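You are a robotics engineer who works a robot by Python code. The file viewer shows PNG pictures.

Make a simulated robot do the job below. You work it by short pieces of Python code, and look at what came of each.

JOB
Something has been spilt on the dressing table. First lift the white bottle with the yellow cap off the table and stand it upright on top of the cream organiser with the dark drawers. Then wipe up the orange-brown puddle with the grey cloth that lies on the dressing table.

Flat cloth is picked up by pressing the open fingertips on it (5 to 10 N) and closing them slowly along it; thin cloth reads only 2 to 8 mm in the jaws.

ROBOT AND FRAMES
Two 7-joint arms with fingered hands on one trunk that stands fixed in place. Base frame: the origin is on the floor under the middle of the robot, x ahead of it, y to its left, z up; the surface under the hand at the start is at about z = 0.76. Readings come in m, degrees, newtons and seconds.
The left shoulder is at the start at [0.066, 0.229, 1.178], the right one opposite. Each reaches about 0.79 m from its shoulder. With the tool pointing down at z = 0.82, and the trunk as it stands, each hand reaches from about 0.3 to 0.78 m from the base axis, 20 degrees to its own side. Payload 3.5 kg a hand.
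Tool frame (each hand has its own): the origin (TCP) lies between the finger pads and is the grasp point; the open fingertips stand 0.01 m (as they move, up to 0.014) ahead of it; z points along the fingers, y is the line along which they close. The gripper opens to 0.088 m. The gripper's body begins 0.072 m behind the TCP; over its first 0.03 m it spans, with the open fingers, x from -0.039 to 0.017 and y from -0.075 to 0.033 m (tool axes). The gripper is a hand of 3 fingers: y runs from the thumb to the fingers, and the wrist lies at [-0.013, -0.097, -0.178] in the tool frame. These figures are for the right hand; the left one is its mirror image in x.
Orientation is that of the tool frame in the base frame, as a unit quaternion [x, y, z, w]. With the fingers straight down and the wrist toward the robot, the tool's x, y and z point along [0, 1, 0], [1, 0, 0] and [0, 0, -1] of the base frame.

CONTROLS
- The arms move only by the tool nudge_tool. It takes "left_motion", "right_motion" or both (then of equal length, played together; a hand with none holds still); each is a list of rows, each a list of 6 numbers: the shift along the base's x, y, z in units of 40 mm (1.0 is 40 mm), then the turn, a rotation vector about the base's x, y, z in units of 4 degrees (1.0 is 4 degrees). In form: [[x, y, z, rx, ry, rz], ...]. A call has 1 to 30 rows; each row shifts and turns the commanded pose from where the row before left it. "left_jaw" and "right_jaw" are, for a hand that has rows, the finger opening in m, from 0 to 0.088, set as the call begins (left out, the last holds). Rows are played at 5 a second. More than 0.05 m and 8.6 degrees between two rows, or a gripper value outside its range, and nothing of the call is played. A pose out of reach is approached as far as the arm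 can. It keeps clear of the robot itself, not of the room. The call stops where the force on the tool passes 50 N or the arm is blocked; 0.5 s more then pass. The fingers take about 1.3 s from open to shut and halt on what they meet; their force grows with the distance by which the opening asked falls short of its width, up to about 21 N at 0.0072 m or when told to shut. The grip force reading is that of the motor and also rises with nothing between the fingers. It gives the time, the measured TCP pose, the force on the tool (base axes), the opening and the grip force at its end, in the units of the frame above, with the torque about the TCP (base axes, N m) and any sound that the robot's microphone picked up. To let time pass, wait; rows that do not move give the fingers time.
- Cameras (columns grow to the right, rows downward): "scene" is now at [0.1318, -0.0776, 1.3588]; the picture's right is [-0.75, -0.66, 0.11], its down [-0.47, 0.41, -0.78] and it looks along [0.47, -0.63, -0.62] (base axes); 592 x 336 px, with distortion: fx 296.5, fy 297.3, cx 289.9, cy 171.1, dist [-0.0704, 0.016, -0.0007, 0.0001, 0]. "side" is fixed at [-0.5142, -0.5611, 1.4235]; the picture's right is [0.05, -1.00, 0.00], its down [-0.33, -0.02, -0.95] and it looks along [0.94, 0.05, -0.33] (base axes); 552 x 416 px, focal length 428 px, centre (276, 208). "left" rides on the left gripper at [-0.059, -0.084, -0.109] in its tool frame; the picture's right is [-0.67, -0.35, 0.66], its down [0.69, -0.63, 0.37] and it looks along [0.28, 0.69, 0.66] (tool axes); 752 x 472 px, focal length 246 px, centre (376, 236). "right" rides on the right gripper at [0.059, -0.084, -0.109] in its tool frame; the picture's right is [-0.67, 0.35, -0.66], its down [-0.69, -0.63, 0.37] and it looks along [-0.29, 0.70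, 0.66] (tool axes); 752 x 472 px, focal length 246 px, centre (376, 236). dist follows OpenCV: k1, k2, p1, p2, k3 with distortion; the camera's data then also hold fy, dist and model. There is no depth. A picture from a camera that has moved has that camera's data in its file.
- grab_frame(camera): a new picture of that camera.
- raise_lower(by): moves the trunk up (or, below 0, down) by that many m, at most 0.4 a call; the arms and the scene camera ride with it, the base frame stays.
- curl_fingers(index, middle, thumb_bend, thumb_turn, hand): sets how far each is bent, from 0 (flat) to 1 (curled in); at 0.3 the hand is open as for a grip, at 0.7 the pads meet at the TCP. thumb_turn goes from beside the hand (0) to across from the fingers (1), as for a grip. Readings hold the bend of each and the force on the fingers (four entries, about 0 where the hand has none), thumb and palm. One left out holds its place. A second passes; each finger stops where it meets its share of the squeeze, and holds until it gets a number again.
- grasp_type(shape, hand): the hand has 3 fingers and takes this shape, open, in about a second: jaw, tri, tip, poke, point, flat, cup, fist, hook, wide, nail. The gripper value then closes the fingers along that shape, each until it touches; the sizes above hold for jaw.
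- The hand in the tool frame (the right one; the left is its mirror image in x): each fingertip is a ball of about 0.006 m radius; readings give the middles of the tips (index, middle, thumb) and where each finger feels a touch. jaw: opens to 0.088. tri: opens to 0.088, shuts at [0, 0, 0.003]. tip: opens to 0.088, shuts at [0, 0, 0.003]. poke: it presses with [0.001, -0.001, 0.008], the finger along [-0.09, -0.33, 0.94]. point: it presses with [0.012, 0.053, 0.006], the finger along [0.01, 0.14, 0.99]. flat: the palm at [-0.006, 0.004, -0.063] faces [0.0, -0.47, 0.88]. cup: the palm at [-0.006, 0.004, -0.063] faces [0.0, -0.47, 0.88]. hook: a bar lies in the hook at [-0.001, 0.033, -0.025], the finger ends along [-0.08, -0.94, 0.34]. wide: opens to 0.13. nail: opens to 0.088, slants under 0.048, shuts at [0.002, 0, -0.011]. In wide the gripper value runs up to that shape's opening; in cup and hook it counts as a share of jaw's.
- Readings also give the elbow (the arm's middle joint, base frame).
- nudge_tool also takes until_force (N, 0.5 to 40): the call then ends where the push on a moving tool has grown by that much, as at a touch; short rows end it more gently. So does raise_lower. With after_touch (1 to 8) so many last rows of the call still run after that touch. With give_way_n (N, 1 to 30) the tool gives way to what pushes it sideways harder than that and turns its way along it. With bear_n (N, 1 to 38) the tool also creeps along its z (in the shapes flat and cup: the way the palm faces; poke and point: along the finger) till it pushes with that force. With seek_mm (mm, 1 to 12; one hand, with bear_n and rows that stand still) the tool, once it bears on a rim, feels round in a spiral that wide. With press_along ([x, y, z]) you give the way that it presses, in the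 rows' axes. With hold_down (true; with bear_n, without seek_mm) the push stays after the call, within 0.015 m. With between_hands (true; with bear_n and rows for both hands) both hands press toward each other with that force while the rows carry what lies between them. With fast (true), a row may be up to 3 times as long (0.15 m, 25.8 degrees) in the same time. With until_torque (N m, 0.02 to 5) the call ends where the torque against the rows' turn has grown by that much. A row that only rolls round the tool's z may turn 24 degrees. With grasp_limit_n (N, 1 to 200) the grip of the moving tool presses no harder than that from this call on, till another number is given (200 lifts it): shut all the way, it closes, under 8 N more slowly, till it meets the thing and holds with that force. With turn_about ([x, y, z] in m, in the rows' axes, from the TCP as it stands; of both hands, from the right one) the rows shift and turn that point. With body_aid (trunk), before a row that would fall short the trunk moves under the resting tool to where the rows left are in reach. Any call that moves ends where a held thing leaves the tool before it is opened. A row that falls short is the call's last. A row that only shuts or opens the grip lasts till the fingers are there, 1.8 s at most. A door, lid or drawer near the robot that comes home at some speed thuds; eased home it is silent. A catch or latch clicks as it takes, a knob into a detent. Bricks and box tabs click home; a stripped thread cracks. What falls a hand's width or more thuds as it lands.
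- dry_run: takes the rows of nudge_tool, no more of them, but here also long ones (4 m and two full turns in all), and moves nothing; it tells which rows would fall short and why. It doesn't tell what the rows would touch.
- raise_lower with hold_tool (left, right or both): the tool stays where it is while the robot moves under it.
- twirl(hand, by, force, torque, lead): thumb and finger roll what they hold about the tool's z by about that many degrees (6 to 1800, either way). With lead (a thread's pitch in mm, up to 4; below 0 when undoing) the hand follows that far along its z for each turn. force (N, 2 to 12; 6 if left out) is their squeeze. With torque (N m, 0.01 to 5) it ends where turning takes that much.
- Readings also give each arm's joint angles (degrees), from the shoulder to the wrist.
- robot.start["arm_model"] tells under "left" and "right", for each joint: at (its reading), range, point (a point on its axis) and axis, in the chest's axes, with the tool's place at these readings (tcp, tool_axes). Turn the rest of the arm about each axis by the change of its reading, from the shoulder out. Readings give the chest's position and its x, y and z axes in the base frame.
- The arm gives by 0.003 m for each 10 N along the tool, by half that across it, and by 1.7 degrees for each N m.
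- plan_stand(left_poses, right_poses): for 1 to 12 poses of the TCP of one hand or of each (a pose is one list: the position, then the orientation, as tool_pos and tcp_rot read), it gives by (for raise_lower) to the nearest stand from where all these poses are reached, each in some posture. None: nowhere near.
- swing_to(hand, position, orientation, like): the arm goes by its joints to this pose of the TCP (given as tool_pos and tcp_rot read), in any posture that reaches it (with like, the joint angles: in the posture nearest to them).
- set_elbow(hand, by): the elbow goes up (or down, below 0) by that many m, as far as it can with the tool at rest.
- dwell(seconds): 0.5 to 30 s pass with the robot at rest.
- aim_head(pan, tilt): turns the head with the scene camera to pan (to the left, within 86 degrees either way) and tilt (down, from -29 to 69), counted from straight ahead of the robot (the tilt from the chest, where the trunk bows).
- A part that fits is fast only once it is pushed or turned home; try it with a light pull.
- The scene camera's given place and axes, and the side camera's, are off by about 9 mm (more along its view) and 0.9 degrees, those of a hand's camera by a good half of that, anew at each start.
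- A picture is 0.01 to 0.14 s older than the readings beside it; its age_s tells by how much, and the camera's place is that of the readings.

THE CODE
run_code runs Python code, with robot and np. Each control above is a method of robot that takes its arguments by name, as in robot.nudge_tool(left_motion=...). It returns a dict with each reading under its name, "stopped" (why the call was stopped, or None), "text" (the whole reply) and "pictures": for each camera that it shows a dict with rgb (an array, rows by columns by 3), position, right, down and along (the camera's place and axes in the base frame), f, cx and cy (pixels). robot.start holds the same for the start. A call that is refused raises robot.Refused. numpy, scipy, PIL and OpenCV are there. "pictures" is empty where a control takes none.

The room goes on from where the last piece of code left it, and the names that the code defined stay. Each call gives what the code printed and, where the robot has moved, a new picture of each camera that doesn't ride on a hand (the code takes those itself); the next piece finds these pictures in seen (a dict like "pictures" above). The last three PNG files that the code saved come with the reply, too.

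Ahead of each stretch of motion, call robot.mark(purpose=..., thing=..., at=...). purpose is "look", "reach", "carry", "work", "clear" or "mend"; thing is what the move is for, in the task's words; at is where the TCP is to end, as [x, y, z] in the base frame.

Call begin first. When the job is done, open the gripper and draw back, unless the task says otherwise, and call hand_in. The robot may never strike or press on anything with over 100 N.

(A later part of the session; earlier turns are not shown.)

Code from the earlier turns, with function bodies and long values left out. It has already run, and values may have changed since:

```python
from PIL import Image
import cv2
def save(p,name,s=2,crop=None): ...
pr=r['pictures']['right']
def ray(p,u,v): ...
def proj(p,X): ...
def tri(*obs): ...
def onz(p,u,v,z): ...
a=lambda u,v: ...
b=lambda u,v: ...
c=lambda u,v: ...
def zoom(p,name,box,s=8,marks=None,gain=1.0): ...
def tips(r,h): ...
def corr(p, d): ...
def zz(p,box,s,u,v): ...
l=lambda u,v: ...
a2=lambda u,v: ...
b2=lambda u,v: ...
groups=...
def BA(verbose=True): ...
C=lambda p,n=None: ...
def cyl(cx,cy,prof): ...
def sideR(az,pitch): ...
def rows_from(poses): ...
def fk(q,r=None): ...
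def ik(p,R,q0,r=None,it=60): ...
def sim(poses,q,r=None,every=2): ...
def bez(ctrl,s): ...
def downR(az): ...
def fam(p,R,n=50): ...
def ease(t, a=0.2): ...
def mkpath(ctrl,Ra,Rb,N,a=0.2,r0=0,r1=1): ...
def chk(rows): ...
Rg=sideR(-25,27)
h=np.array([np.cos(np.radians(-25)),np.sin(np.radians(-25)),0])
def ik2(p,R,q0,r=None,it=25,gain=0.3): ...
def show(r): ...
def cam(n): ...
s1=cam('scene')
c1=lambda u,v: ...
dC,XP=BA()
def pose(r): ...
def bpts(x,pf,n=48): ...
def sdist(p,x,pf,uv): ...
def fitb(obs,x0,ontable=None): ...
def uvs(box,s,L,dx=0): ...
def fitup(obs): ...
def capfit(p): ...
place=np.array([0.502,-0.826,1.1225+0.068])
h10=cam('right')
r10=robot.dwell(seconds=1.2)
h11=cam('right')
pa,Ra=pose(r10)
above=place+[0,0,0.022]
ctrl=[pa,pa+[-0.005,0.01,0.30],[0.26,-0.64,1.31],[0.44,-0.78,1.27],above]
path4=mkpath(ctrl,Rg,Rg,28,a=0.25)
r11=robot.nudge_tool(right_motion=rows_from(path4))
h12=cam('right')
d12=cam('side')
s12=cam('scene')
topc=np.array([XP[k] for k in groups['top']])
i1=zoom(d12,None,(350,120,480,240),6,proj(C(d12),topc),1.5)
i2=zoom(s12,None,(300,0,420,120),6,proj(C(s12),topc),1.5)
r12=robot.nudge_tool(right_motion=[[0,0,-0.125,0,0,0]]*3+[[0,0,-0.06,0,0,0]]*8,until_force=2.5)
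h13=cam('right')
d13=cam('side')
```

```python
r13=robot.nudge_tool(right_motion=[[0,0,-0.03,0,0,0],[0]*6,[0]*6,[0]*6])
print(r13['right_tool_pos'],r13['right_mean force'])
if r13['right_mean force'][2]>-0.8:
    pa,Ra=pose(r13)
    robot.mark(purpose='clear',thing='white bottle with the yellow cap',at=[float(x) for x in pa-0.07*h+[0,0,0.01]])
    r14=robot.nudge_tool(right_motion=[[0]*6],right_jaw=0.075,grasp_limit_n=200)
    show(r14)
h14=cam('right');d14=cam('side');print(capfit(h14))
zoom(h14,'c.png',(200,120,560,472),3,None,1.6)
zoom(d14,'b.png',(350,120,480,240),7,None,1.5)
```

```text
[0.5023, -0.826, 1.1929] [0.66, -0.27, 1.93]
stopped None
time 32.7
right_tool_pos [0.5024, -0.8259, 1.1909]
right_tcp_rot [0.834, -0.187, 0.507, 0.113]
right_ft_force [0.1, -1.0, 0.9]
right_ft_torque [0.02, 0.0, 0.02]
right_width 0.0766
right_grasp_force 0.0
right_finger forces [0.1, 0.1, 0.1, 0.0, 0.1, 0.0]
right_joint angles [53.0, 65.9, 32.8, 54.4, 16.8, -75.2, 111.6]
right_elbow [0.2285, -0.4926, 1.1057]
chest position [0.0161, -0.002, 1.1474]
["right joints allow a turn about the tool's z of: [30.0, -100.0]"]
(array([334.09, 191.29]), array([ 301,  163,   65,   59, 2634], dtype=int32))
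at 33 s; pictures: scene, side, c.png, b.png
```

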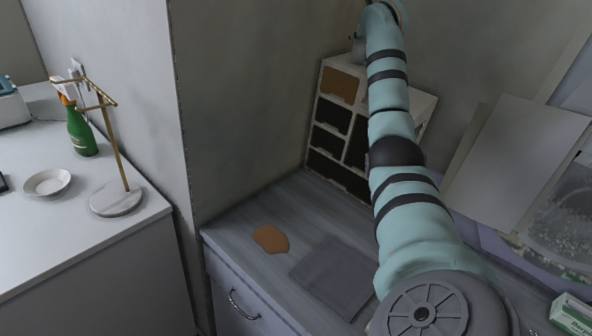

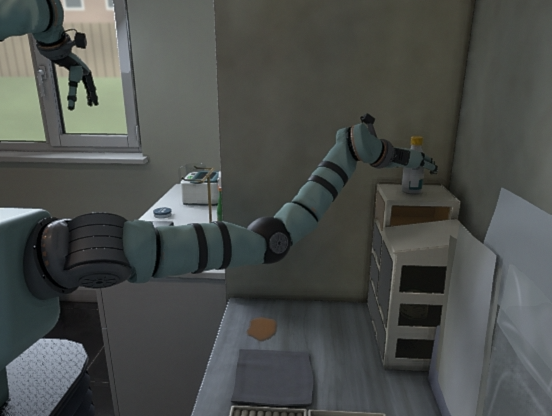

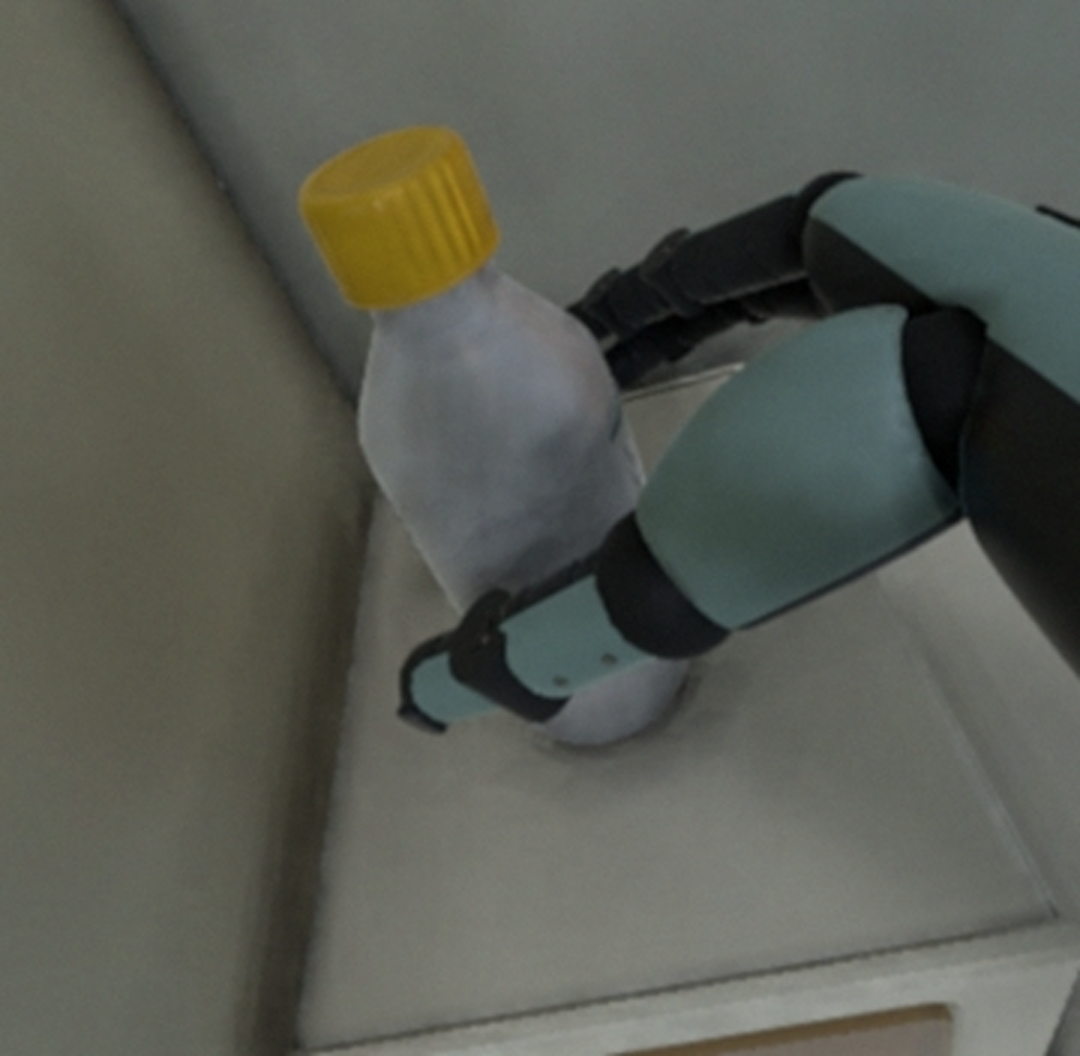

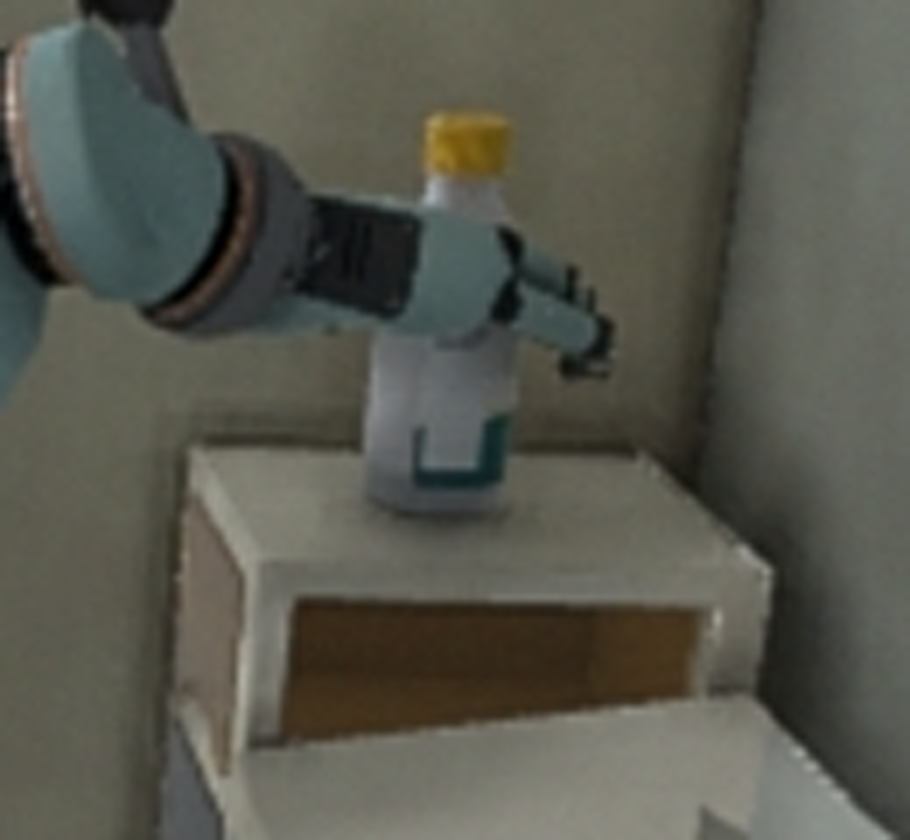

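```python
ZT=0.761
def puddle(p,box=None):
    im=np.asarray(p['rgb']).astype(np.float32);im=cv2.GaussianBlur(im,(0,0),0.7)
    m=((im[...,0]-im[...,2])>25)&(im[...,0]>1.25*im[...,1])
    vs,us=np.nonzero(m);X=np.array([onz(C(p),u,v,ZT) for u,v in zip(us,vs)]).reshape(-1,3)
    ok=(X[:,0]>0.15)&(X[:,0]<0.58)&(X[:,1]>-0.7)&(X[:,1]<-0.35);return X[ok]
for p in (d14,s1,pr):
    X=puddle(p);print(p['name'],len(X),X.min(0),X.max(0),X.mean(0).round(4))
PUD=puddle(s1)
cl=np.mean([XP[k] for k in groups['cloth']],0);print('cloth',cl)
pa,Ra=pose(r14)
Rd=downR(-10)
c0=np.array([0.258,-0.497,0.79])
ret=mkpath([pa,pa-0.06*h+[0,0,0.004]],Rg,Rg,1)
ctrl=[pa,pa-0.14*h,pa-0.20*h+[0,0.02,0.0],[0.30,-0.58,1.10],[0.262,-0.50,0.97],c0]
path5=mkpath(ctrl,Rg,Rd,30,a=0.18,r0=0.14,r1=0.88)
print(chk(rows_from(path5)))
tl=np.array(r14['right_fingertips']);bot=np.array([0.5035,-0.8265])
q=r14['right_joint angles']
for i,(p,R) in enumerate(path5):
    Tt=p+R.apply(tl);q,e=ik2(p,R,q,r14)
    if i<9 or i%3==0: print(i,p.round(3),'gap to bottle',(np.linalg.norm(Tt[:,:2]-bot,axis=1).min()-0.0305).round(3),'tips miny',Tt[:,1].min().round(3),q.round(0),fk(q,r14)[2][3].round(2))
print(robot.dry_run(right_motion=rows_from(path5))['text'])
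W=path5[::3]+[(np.array(x),Rd) for x in ([0.258,-0.497,0.77],[0.38,-0.46,0.77],[0.51,-0.46,0.77],[0.51,-0.42,0.77],[0.37,-0.42,0.77],[0.37,-0.51,0.77],[0.51,-0.51,0.77],[0.258,-0.5,0.85])]
print(robot.dry_run(right_motion=rows_from(W))['text'])
```

```text
side 368 [ 0.3919 -0.4921  0.761 ] [ 0.477 -0.428  0.761] [ 0.4362 -0.46    0.761 ]
scene 611 [ 0.3892 -0.4915  0.761 ] [ 0.4831 -0.4248  0.761 ] [ 0.4375 -0.4574  0.761 ]
right 940 [ 0.3912 -0.4918  0.761 ] [ 0.4803 -0.4277  0.761 ] [ 0.4364 -0.4594  0.761 ]
cloth [ 0.25757066 -0.50050139  0.76348572]
(np.float64(0.026733420582713857), np.float64(6.452554726518634))
0 [ 0.502 -0.826  1.191] gap to bottle 0.012 tips miny -0.868 [ 62.  58.  48.  54.  -0. -71.  98.] [ 0.27 -0.46  1.1 ]
1 [ 0.5   -0.825  1.191] gap to bottle 0.013 tips miny -0.867 [ 68.  53.  58.  55. -10. -68.  88.] [ 0.29 -0.45  1.11]
2 [ 0.493 -0.822  1.191] gap to bottle 0.014 tips miny -0.864 [ 71.  50.  65.  58. -15. -67.  82.] [ 0.3  -0.43  1.11]
3 [ 0.482 -0.816  1.191] gap to bottle 0.017 tips miny -0.859 [ 73.  47.  69.  63. -16. -68.  77.] [ 0.31 -0.42  1.11]
4 [ 0.467 -0.808  1.191] gap to bottle 0.025 tips miny -0.851 [ 74.  45.  72.  70. -16. -70.  72.] [ 0.32 -0.41  1.11]
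5 [ 0.447 -0.798  1.19 ] gap to bottle 0.04 tips miny -0.84 [ 75.  42.  75.  77. -15. -73.  68.] [ 0.32 -0.4   1.11]
6 [ 0.425 -0.784  1.189] gap to bottle 0.061 tips miny -0.826 [ 76.  39.  77.  85. -13. -77.  64.] [ 0.33 -0.39  1.1 ]
7 [ 0.404 -0.768  1.185] gap to bottle 0.08 tips miny -0.811 [ 77.  38.  79.  92.  -6. -83.  55.] [ 0.34 -0.38  1.1 ]
8 [ 0.385 -0.75   1.18 ] gap to bottle 0.098 tips miny -0.794 [ 78.  37.  82.  98.  -0. -91.  45.] [ 0.34 -0.37  1.1 ]
9 [ 0.368 -0.731  1.172] gap to bottle 0.116 tips miny -0.775 [ 81.  36.  85. 104.   4. -98.  36.] [ 0.34 -0.37  1.11]
12 [ 0.329 -0.671  1.136] gap to bottle 0.167 tips miny -0.715 [ 100.   36.   97.  117.    1. -110.   -2.] [ 0.36 -0.34  1.2 ]
15 [ 0.304 -0.615  1.085] gap to bottle 0.218 tips miny -0.656 [ 119.   41.  107.  125.  -13. -109.  -43.] [ 0.33 -0.34  1.29]
18 [ 0.286 -0.567  1.023] gap to bottle 0.265 tips miny -0.603 [ 123.   45.  115.  130.  -20. -109.  -72.] [ 0.31 -0.35  1.31]
21 [ 0.273 -0.53   0.953] gap to bottle 0.303 tips miny -0.558 [ 115.   45.  125.  132.  -21. -110.  -92.] [ 0.33 -0.36  1.27]
24 [ 0.263 -0.506  0.877] gap to bottle 0.332 tips miny -0.524 [  97.   33.  133.  130.   -9. -119.  -97.] [ 0.36 -0.33  1.17]
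27 [ 0.259 -0.498  0.812] gap to bottle 0.343 tips miny -0.514 [  80.   21.  136.  126.   14. -129.  -83.] [ 0.36 -0.29  1.06]
30 [ 0.258 -0.497  0.79 ] gap to bottle 0.344 tips miny -0.513 [  70.   11.  131.  124.   30. -135.  -67.] [ 0.33 -0.26  1.  ]
every row is in reach
right fingertips at the last pose, as now bent (base frame): [[0.302, -0.499, 0.786], [0.299, -0.513, 0.787], [0.215, -0.489, 0.787]]
every row is in reach
right fingertips at the last pose, as now bent (base frame): [[0.302, -0.502, 0.847], [0.298, -0.516, 0.848], [0.214, -0.492, 0.847]]
at 33 s; pictures: scene, side
```

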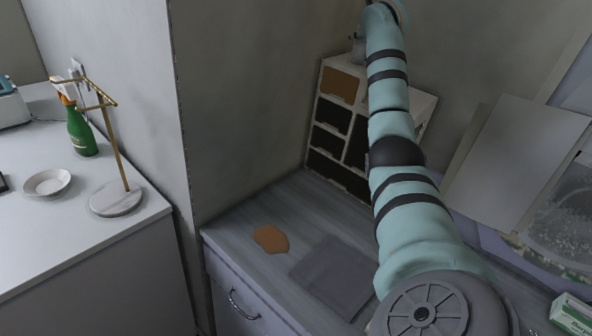

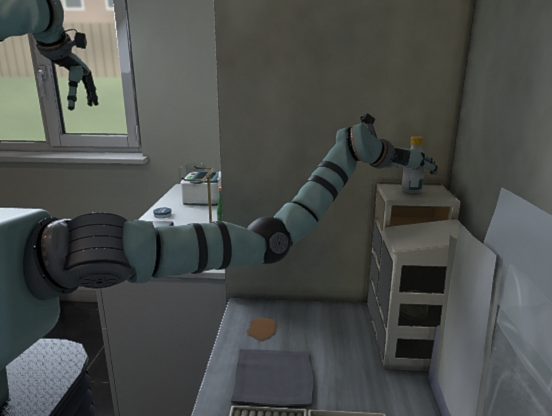

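```python
robot.mark(purpose='reach',thing='grey cloth',at=[0.258,-0.497,0.772])
r15=robot.nudge_tool(right_motion=rows_from(path5))
show(r15)
h15=cam('right');d15=cam('side');s15=cam('scene')
clc=np.array([XP[k] for k in groups['cloth']])
zoom(h15,'c.png',(0,0,752,472),2,proj(C(h15),np.vstack([clc,PUD[::12]])),1.3)
i1=zoom(d15,None,(350,120,480,240),6,None,1.5); i2=zoom(s15,None,(300,0,420,120),6,None,1.5)
Image.fromarray(np.hstack([i1,i2])).save('b.png')
```

```text
stopped None
time 39.8
right_tool_pos [0.2579, -0.4973, 0.7906]
right_tcp_rot [0.766, 0.643, -0.001, 0.002]
right_ft_force [-0.4, -0.3, 0.1]
right_ft_torque [0.04, 0.0, 0.02]
right_width 0.0767
right_grasp_force 0.2
right_finger forces [0.0, 0.0, 0.0, 0.0, 0.1, 0.0]
right_joint angles [-7.9, 6.2, 54.6, 124.8, 73.4, -106.7, 3.0]
right_elbow [-0.017, -0.2978, 0.8509]
chest position [0.0132, -0.0008, 1.147]
["right joints allow a turn about the tool's z of: [50.0, -260.0]"]
at 40 s; pictures: scene, side, c.png, b.png
```

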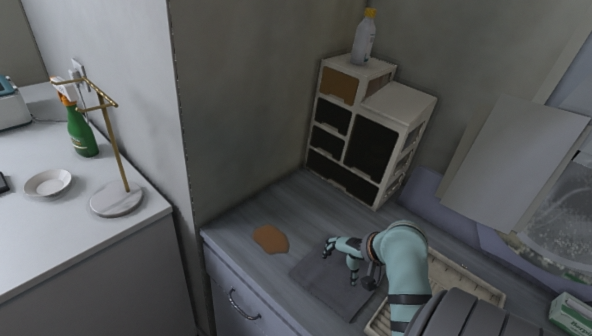

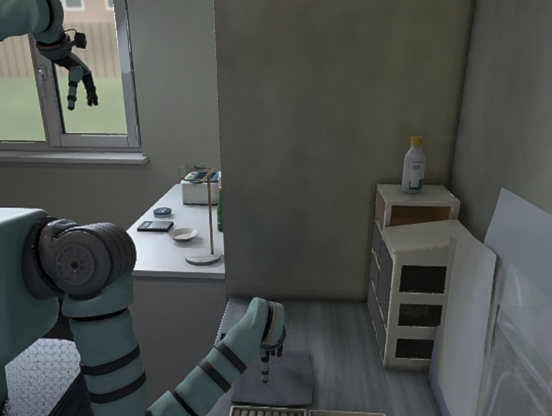

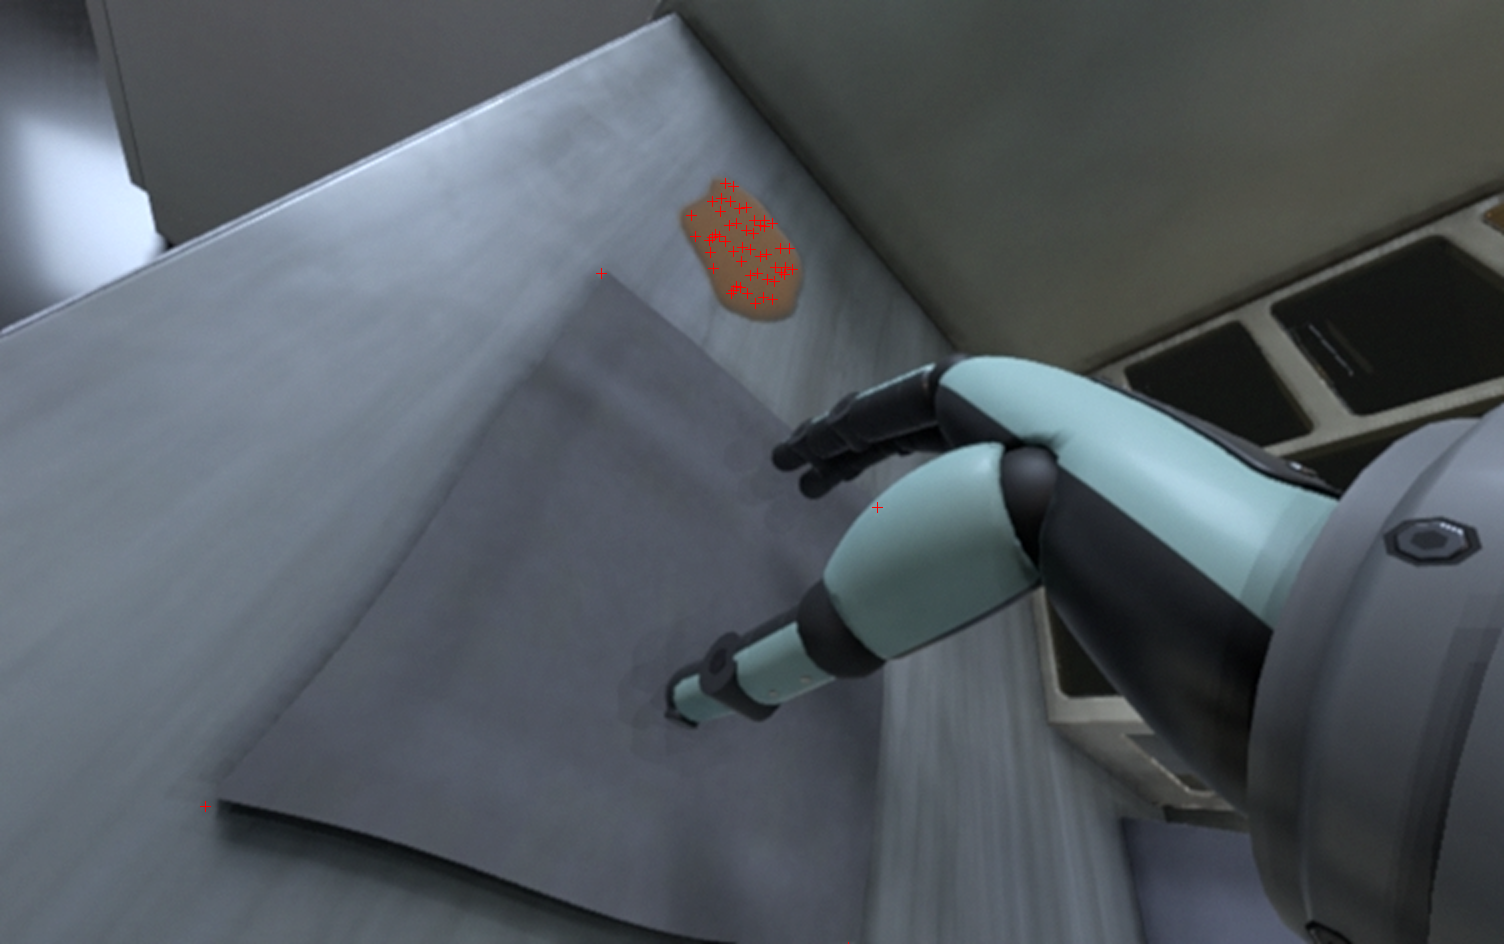

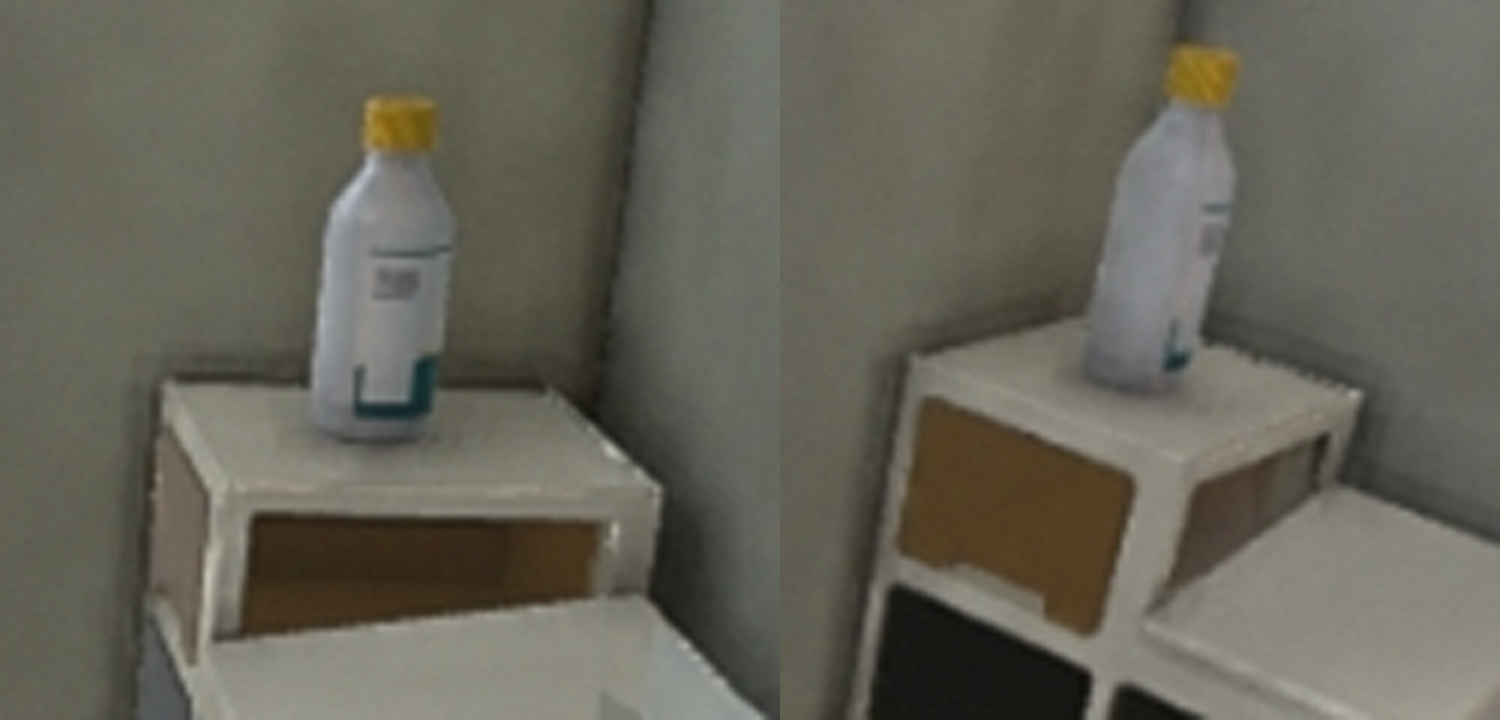

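```python
r16=robot.nudge_tool(right_motion=[[0,0,-0.125,0,0,0]]*2+[[0,0,-0.075,0,0,0]]*6,until_force=4)
show(r16);print(tips(r16,'right'))
if r16['stopped']:
    robot.mark(purpose='work',thing='grey cloth',at=[float(x) for x in r16['right_tool_pos']])
    r17=robot.nudge_tool(right_motion=[[0]*6]*14,right_jaw=0.0,bear_n=7,grasp_limit_n=7.5)
    show(r17);print(r17['right_fingertips'],r17.get('right_mean force'))
h17=cam('right');d17=cam('side');s17=cam('scene')
zoom(h17,'c.png',(0,0,752,472),2,None,1.4)
i1=zoom(d17,None,(210,300,340,416),6,None,1.6); i2=zoom(s17,None,(240,210,400,326),6,None,1.6)
Image.fromarray(np.hstack([i1,i2])).save('b.png')
```

```text
stopped stopped in row 7 (right hand): the force on the tool changed by as much as was asked; the commanded pose now lies on the row's line, as far along as the tool got
time 41.7
right_tool_pos [0.2575, -0.4964, 0.7727]
right_tcp_rot [0.766, 0.642, -0.003, 0.003]
right_ft_force [-0.6, -1.4, 1.3]
right_ft_torque [-0.01, 0.0, 0.02]
right_width 0.0747
right_grasp_force 0.1
right_finger forces [0.0, 0.1, 0.0, 0.0, 0.0, 0.0]
right_joint angles [-14.6, 10.3, 47.3, 122.1, 70.4, -94.4, 2.2]
right_elbow [-0.0473, -0.3159, 0.8668]
chest position [0.0134, -0.0008, 1.1467]
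["right joints allow a turn about the tool's z of: [60.0, -260.0]", "stopped in row 7 (right hand): the force on the tool changed by as much as was asked; the commanded pose now lies on the row's line, as far along as the tool got"]
[[ 0.30119613 -0.49970849  0.77029535]
 [ 0.29803132 -0.51296053  0.77020977]
 [ 0.21303357 -0.48944142  0.77027418]]
stopped None
time 45.6
right_tool_pos [0.258, -0.4974, 0.772]
right_tcp_rot [0.766, 0.642, -0.003, 0.002]
right_ft_force [0.4, 0.6, 6.5]
right_ft_torque [0.02, 0.06, -0.01]
right_width 0.0001
right_grasp_force 7.7
right_finger forces [0.1, 0.0, 0.0, 0.1, 0.1, 0.0]
right_joint angles [-14.7, 10.4, 47.2, 121.9, 70.3, -94.3, 2.2]
right_elbow [-0.0494, -0.3126, 0.87]
chest position [0.0146, -0.0008, 1.1481]
["right joints allow a turn about the tool's z of: [60.0, -260.0]"]
[[0.0052, 0.001, 0.0036], [-0.0099, 0.0026, 0.0042], [-0.0022, -0.0171, 0.0021]] [0.76, 0.04, 7.41]
at 46 s; pictures: scene, side, c.png, b.png
```

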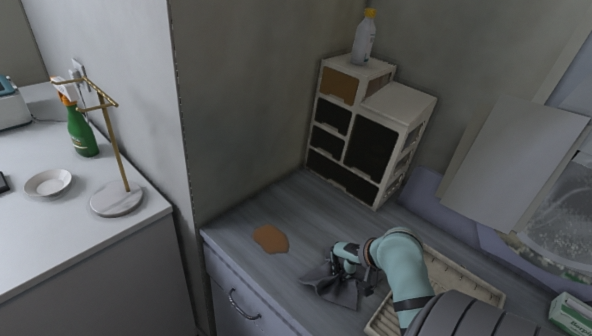

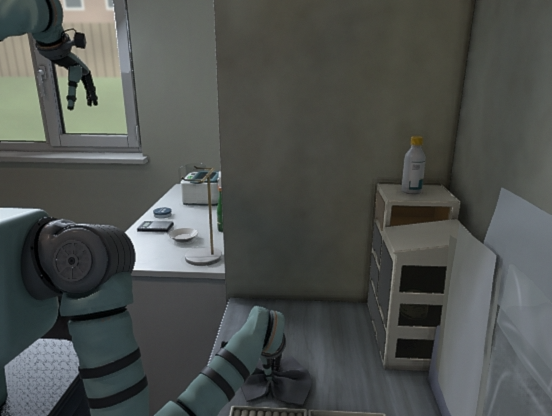

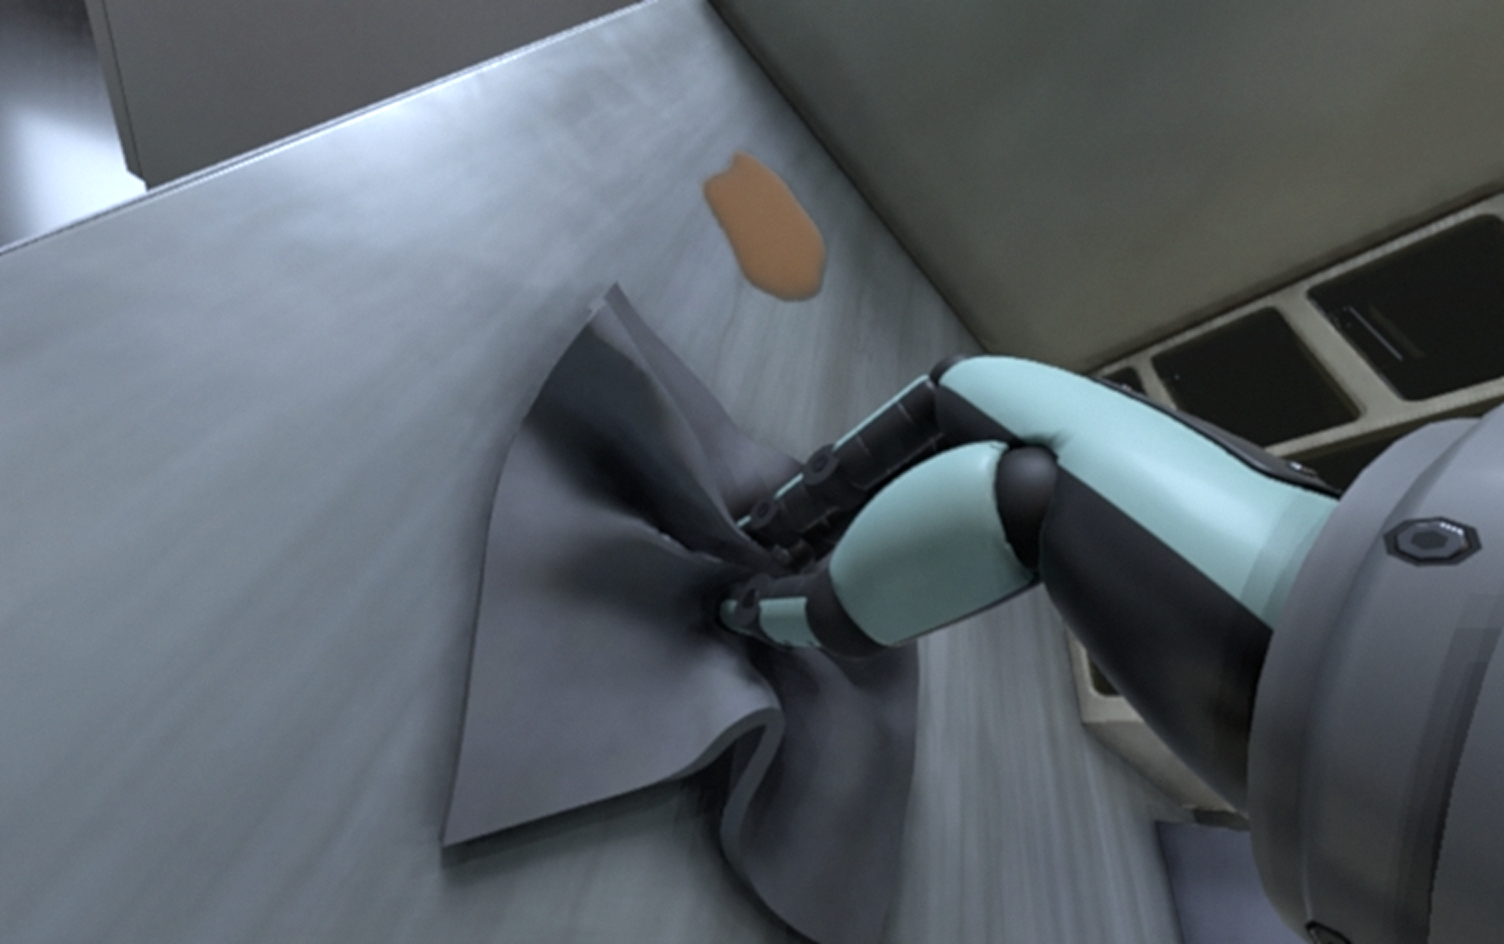

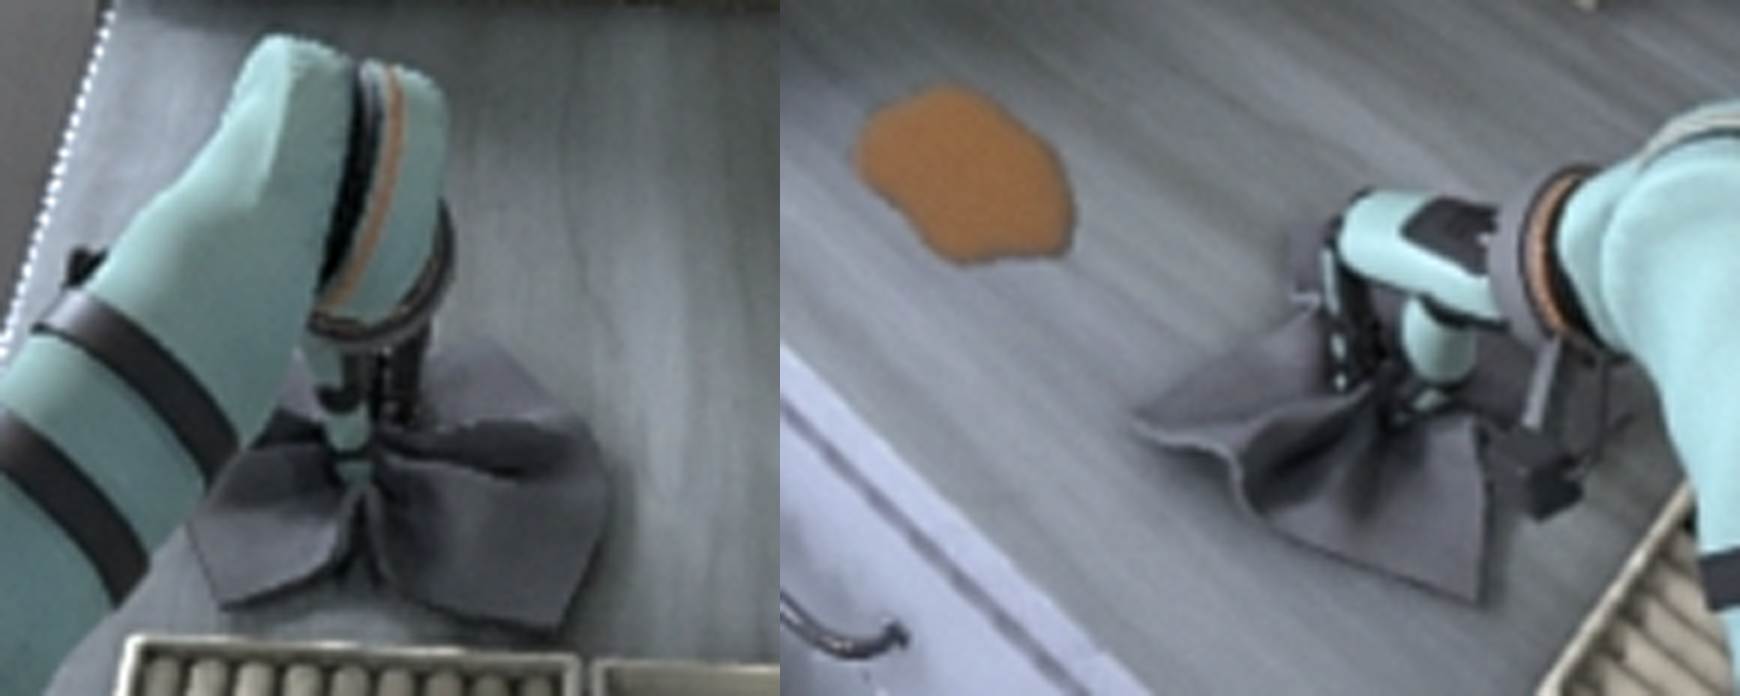

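```python
def poly_rows(P_,step=0.014,a=0.15):
    P_=np.array(P_,float);L=np.r_[0,np.cumsum(np.linalg.norm(np.diff(P_,axis=0),axis=1))]
    N=int(np.ceil(L[-1]/step/(1-a)));s=ease(np.linspace(0,1,N+1),a)*L[-1]
    Q=np.stack([np.interp(s,L,P_[:,k]) for k in range(P_.shape[1])],1)
    d=np.diff(Q,axis=0)/0.04
    return [[float(x[0]),float(x[1]),float(x[2]) if len(x)>2 else 0.,0.,0.,0.] for x in d]
pa,Ra=pose(r17)
pp=[bez([pa[:2],[0.31,-0.475],[0.33,-0.46],[0.38,-0.46]],s) for s in np.linspace(0,1,12)]+[[0.502,-0.46]]
rows=[[0]*6]*2+poly_rows(pp);print(len(rows))
robot.mark(purpose='work',thing='orange-brown puddle',at=[0.502,-0.46,0.772])
r18=robot.nudge_tool(right_motion=rows,right_jaw=0.0,bear_n=6,grasp_limit_n=200)
show(r18);print(r18['right_fingertips'])
def look3():
    hh=cam('right');dd=cam('side');ss=cam('scene')
    zoom(hh,'c.png',(0,0,752,472),2,None,1.4)
    i1=zoom(dd,None,(200,280,340,400),6,None,1.6); i2=zoom(ss,None,(200,190,350,310),6,None,1.6)
    Image.fromarray(np.hstack([i1,i2])).save('b.png');return hh,dd,ss
h18,d18,s18=look3()
```

```text
24
stopped None
time 50.9
right_tool_pos [0.5011, -0.4596, 0.7722]
right_tcp_rot [0.766, 0.642, -0.004, 0.002]
right_ft_force [-2.3, -1.4, 5.4]
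right_ft_torque [-0.02, 0.09, 0.0]
right_width 0.0001
right_grasp_force 21.4
right_finger forces [0.0, 0.1, 0.0, 0.1, 0.0, 0.1]
right_joint angles [20.3, 18.7, 29.3, 92.8, 45.3, -90.0, 14.1]
right_elbow [0.1515, -0.3457, 0.8724]
chest position [0.015, -0.0012, 1.1481]
["right joints allow a turn about the tool's z of: [150.0, -110.0]"]
[[0.0065, 0.0, 0.0025], [-0.0108, 0.0007, 0.0036], [-0.0018, -0.0159, 0.0028]]
at 51 s; pictures: scene, side, c.png, b.png
```

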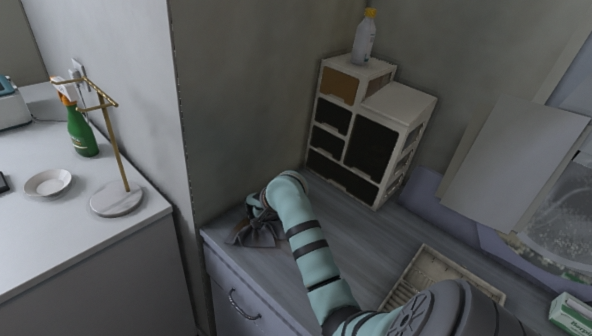

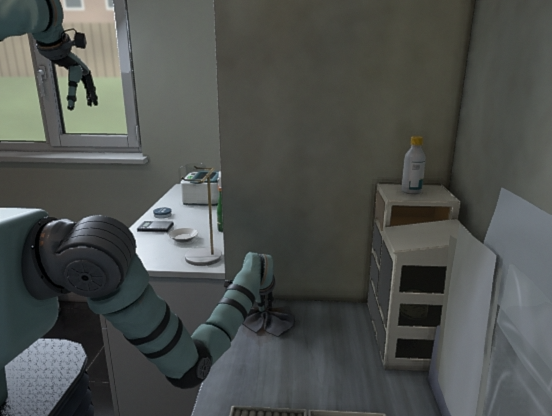

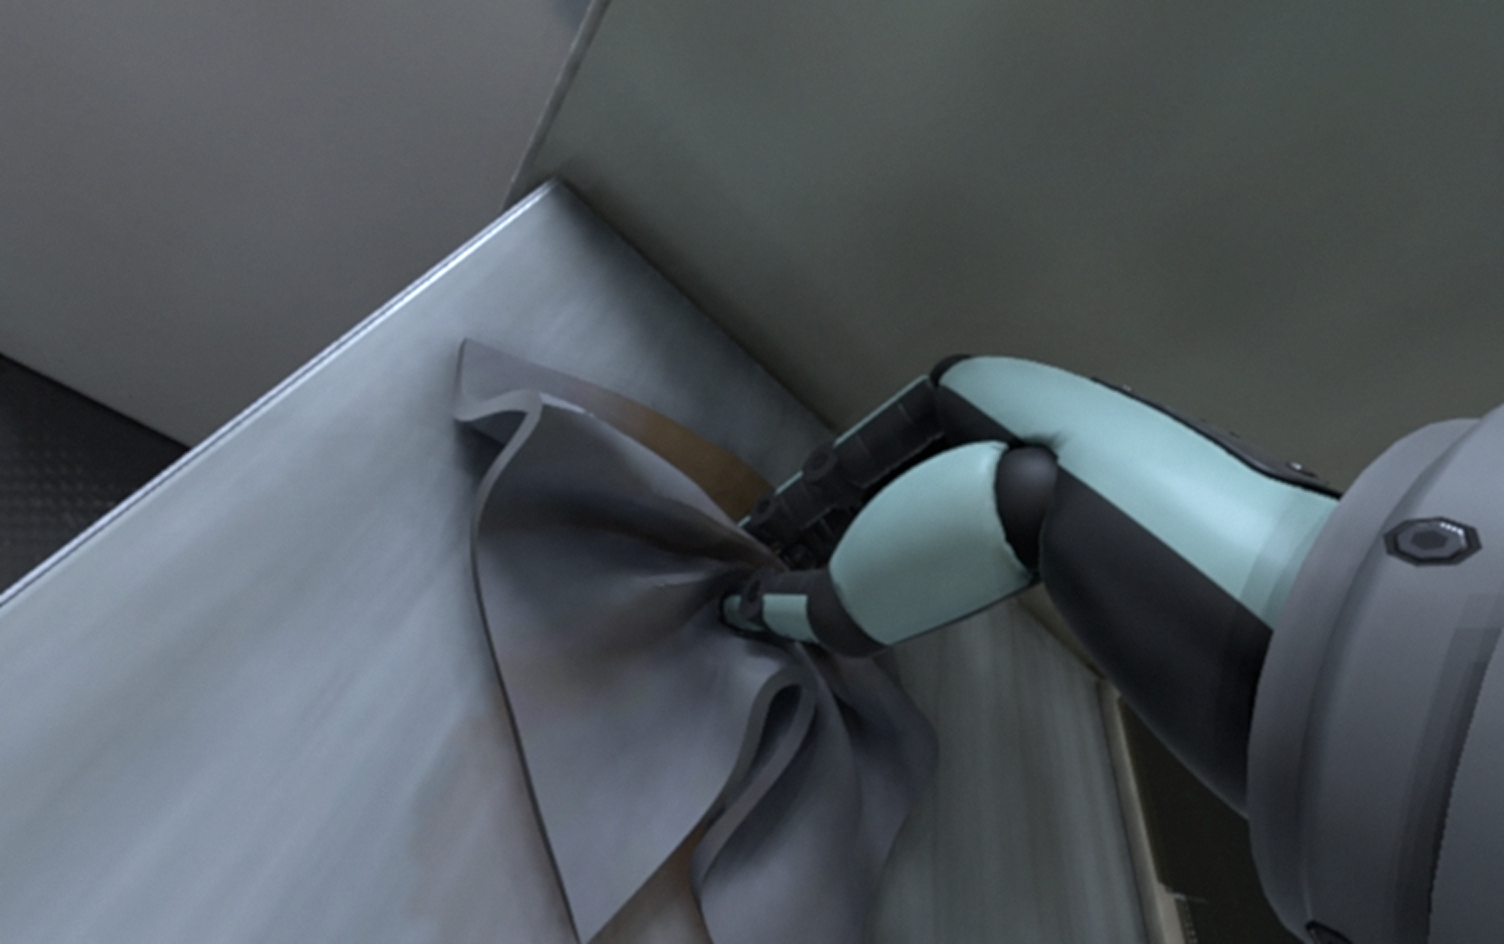

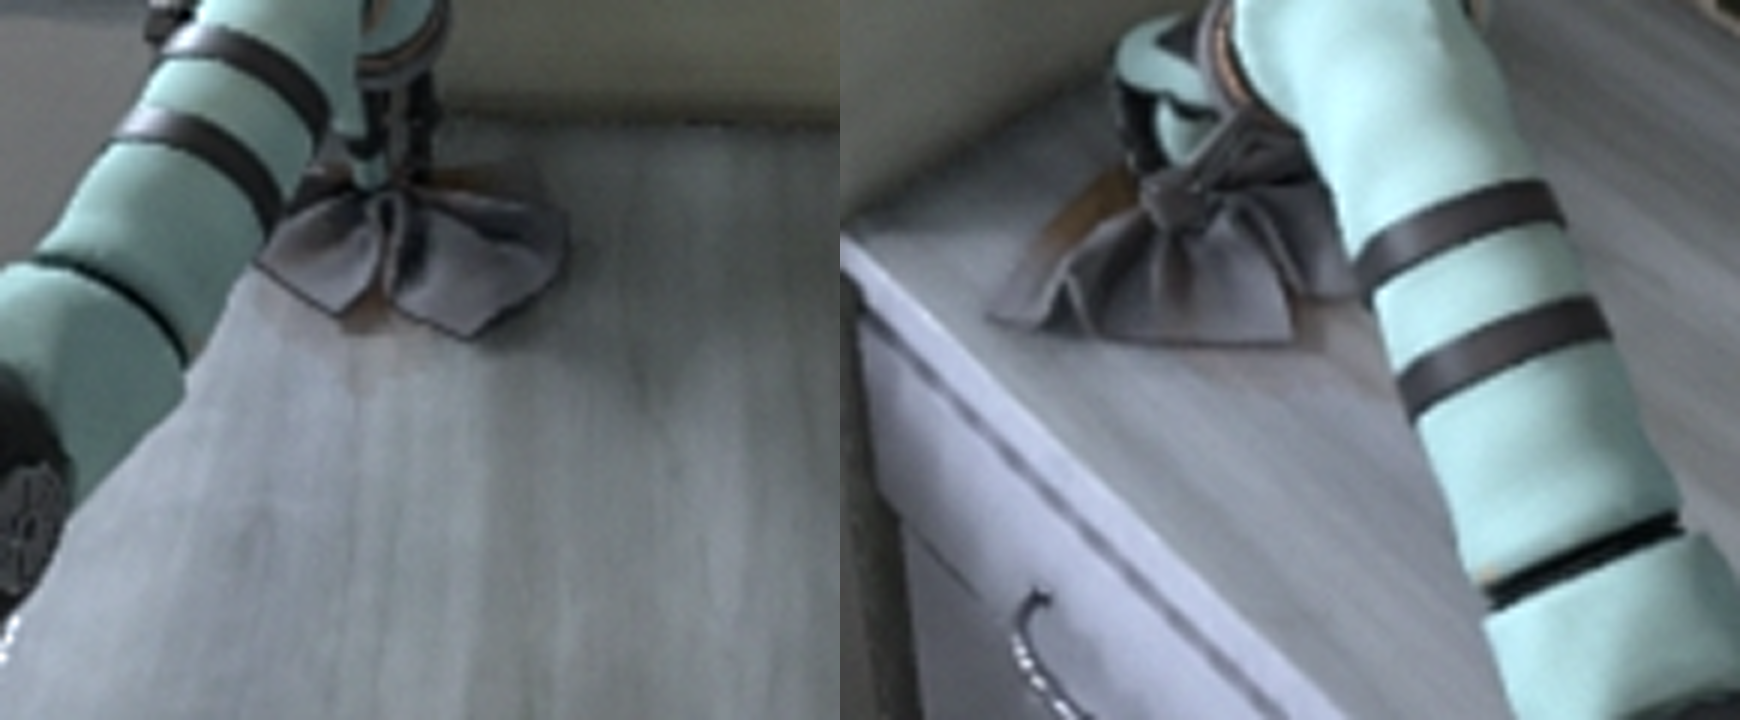

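```python
pa,Ra=pose(r18)
pp=[bez([pa[:2],[0.505,-0.48],[0.49,-0.482],[0.46,-0.482]],s) for s in np.linspace(0,1,10)]+[[0.33,-0.478]]
rows=poly_rows(pp,0.011);print(len(rows))
robot.mark(purpose='work',thing='orange-brown puddle',at=[0.33,-0.478,0.772])
r19=robot.nudge_tool(right_motion=rows,bear_n=6)
show(r19);print(r19['right_fingertips'])
h19,d19,s19=look3()
def ortho(p,x0=0.25,x1=0.59,y0=-0.60,y1=-0.34,res=0.0005):
    xs=np.arange(x1,x0,-res);ys=np.arange(y1,y0,-res)
    G=np.stack(np.meshgrid(xs,ys,indexing='ij'),-1).reshape(-1,2);G=np.c_[G,np.full(len(G),ZT)]
    uv=proj(C(p),G).reshape(len(xs),len(ys),2).astype(np.float32)
    return cv2.remap(np.asarray(p['rgb']).astype(np.uint8),uv[...,0],uv[...,1],cv2.INTER_CUBIC)
def orth3(ps,name='a.png',gain=1.6):
    ims=[]
    for p in ps:
        im=np.clip(ortho(p).astype(float)*gain,0,255).astype(np.uint8)
        hsv=cv2.GaussianBlur(im,(0,0),2).astype(float)
        rb=(hsv[...,0]-hsv[...,2])/(hsv.sum(-1)/3+5)
        rb=np.clip((rb-np.median(rb))*600+100,0,255).astype(np.uint8)
        im2=np.vstack([im,np.repeat(rb[...,None],3,2)])
        for k in (0,im.shape[0]):
            for x in (0.3,0.35,0.4,0.45,0.5,0.55):
                for y in (-0.4,-0.45,-0.5,-0.55): cv2.circle(im2,(int((-0.34-y)/0.0005),k+int((0.59-x)/0.0005)),2,(255,0,0),-1)
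        ims.append(im2)
    Image.fromarray(np.hstack(ims)).save(name)
orth3([h19,s19,d19])
```

```text
20
stopped None
time 55.3
right_tool_pos [0.3331, -0.4785, 0.7728]
right_tcp_rot [0.766, 0.643, -0.002, 0.003]
right_ft_force [1.8, 0.0, 5.5]
right_ft_torque [-0.01, 0.01, -0.02]
right_width 0.0001
right_grasp_force 20.7
right_finger forces [0.0, 0.0, 0.0, 0.0, 0.0, 0.0]
right_joint angles [-6.8, 15.1, 37.6, 118.0, 61.3, -93.0, 11.2]
right_elbow [-0.0006, -0.3375, 0.8652]
chest position [0.0138, -0.0017, 1.1479]
["right joints allow a turn about the tool's z of: [80.0, -260.0]"]
[[0.0065, 0.0, 0.0025], [-0.011, 0.0015, 0.004], [-0.0018, -0.0159, 0.0028]]
at 55 s; pictures: scene, side, c.png, b.png, a.png
```

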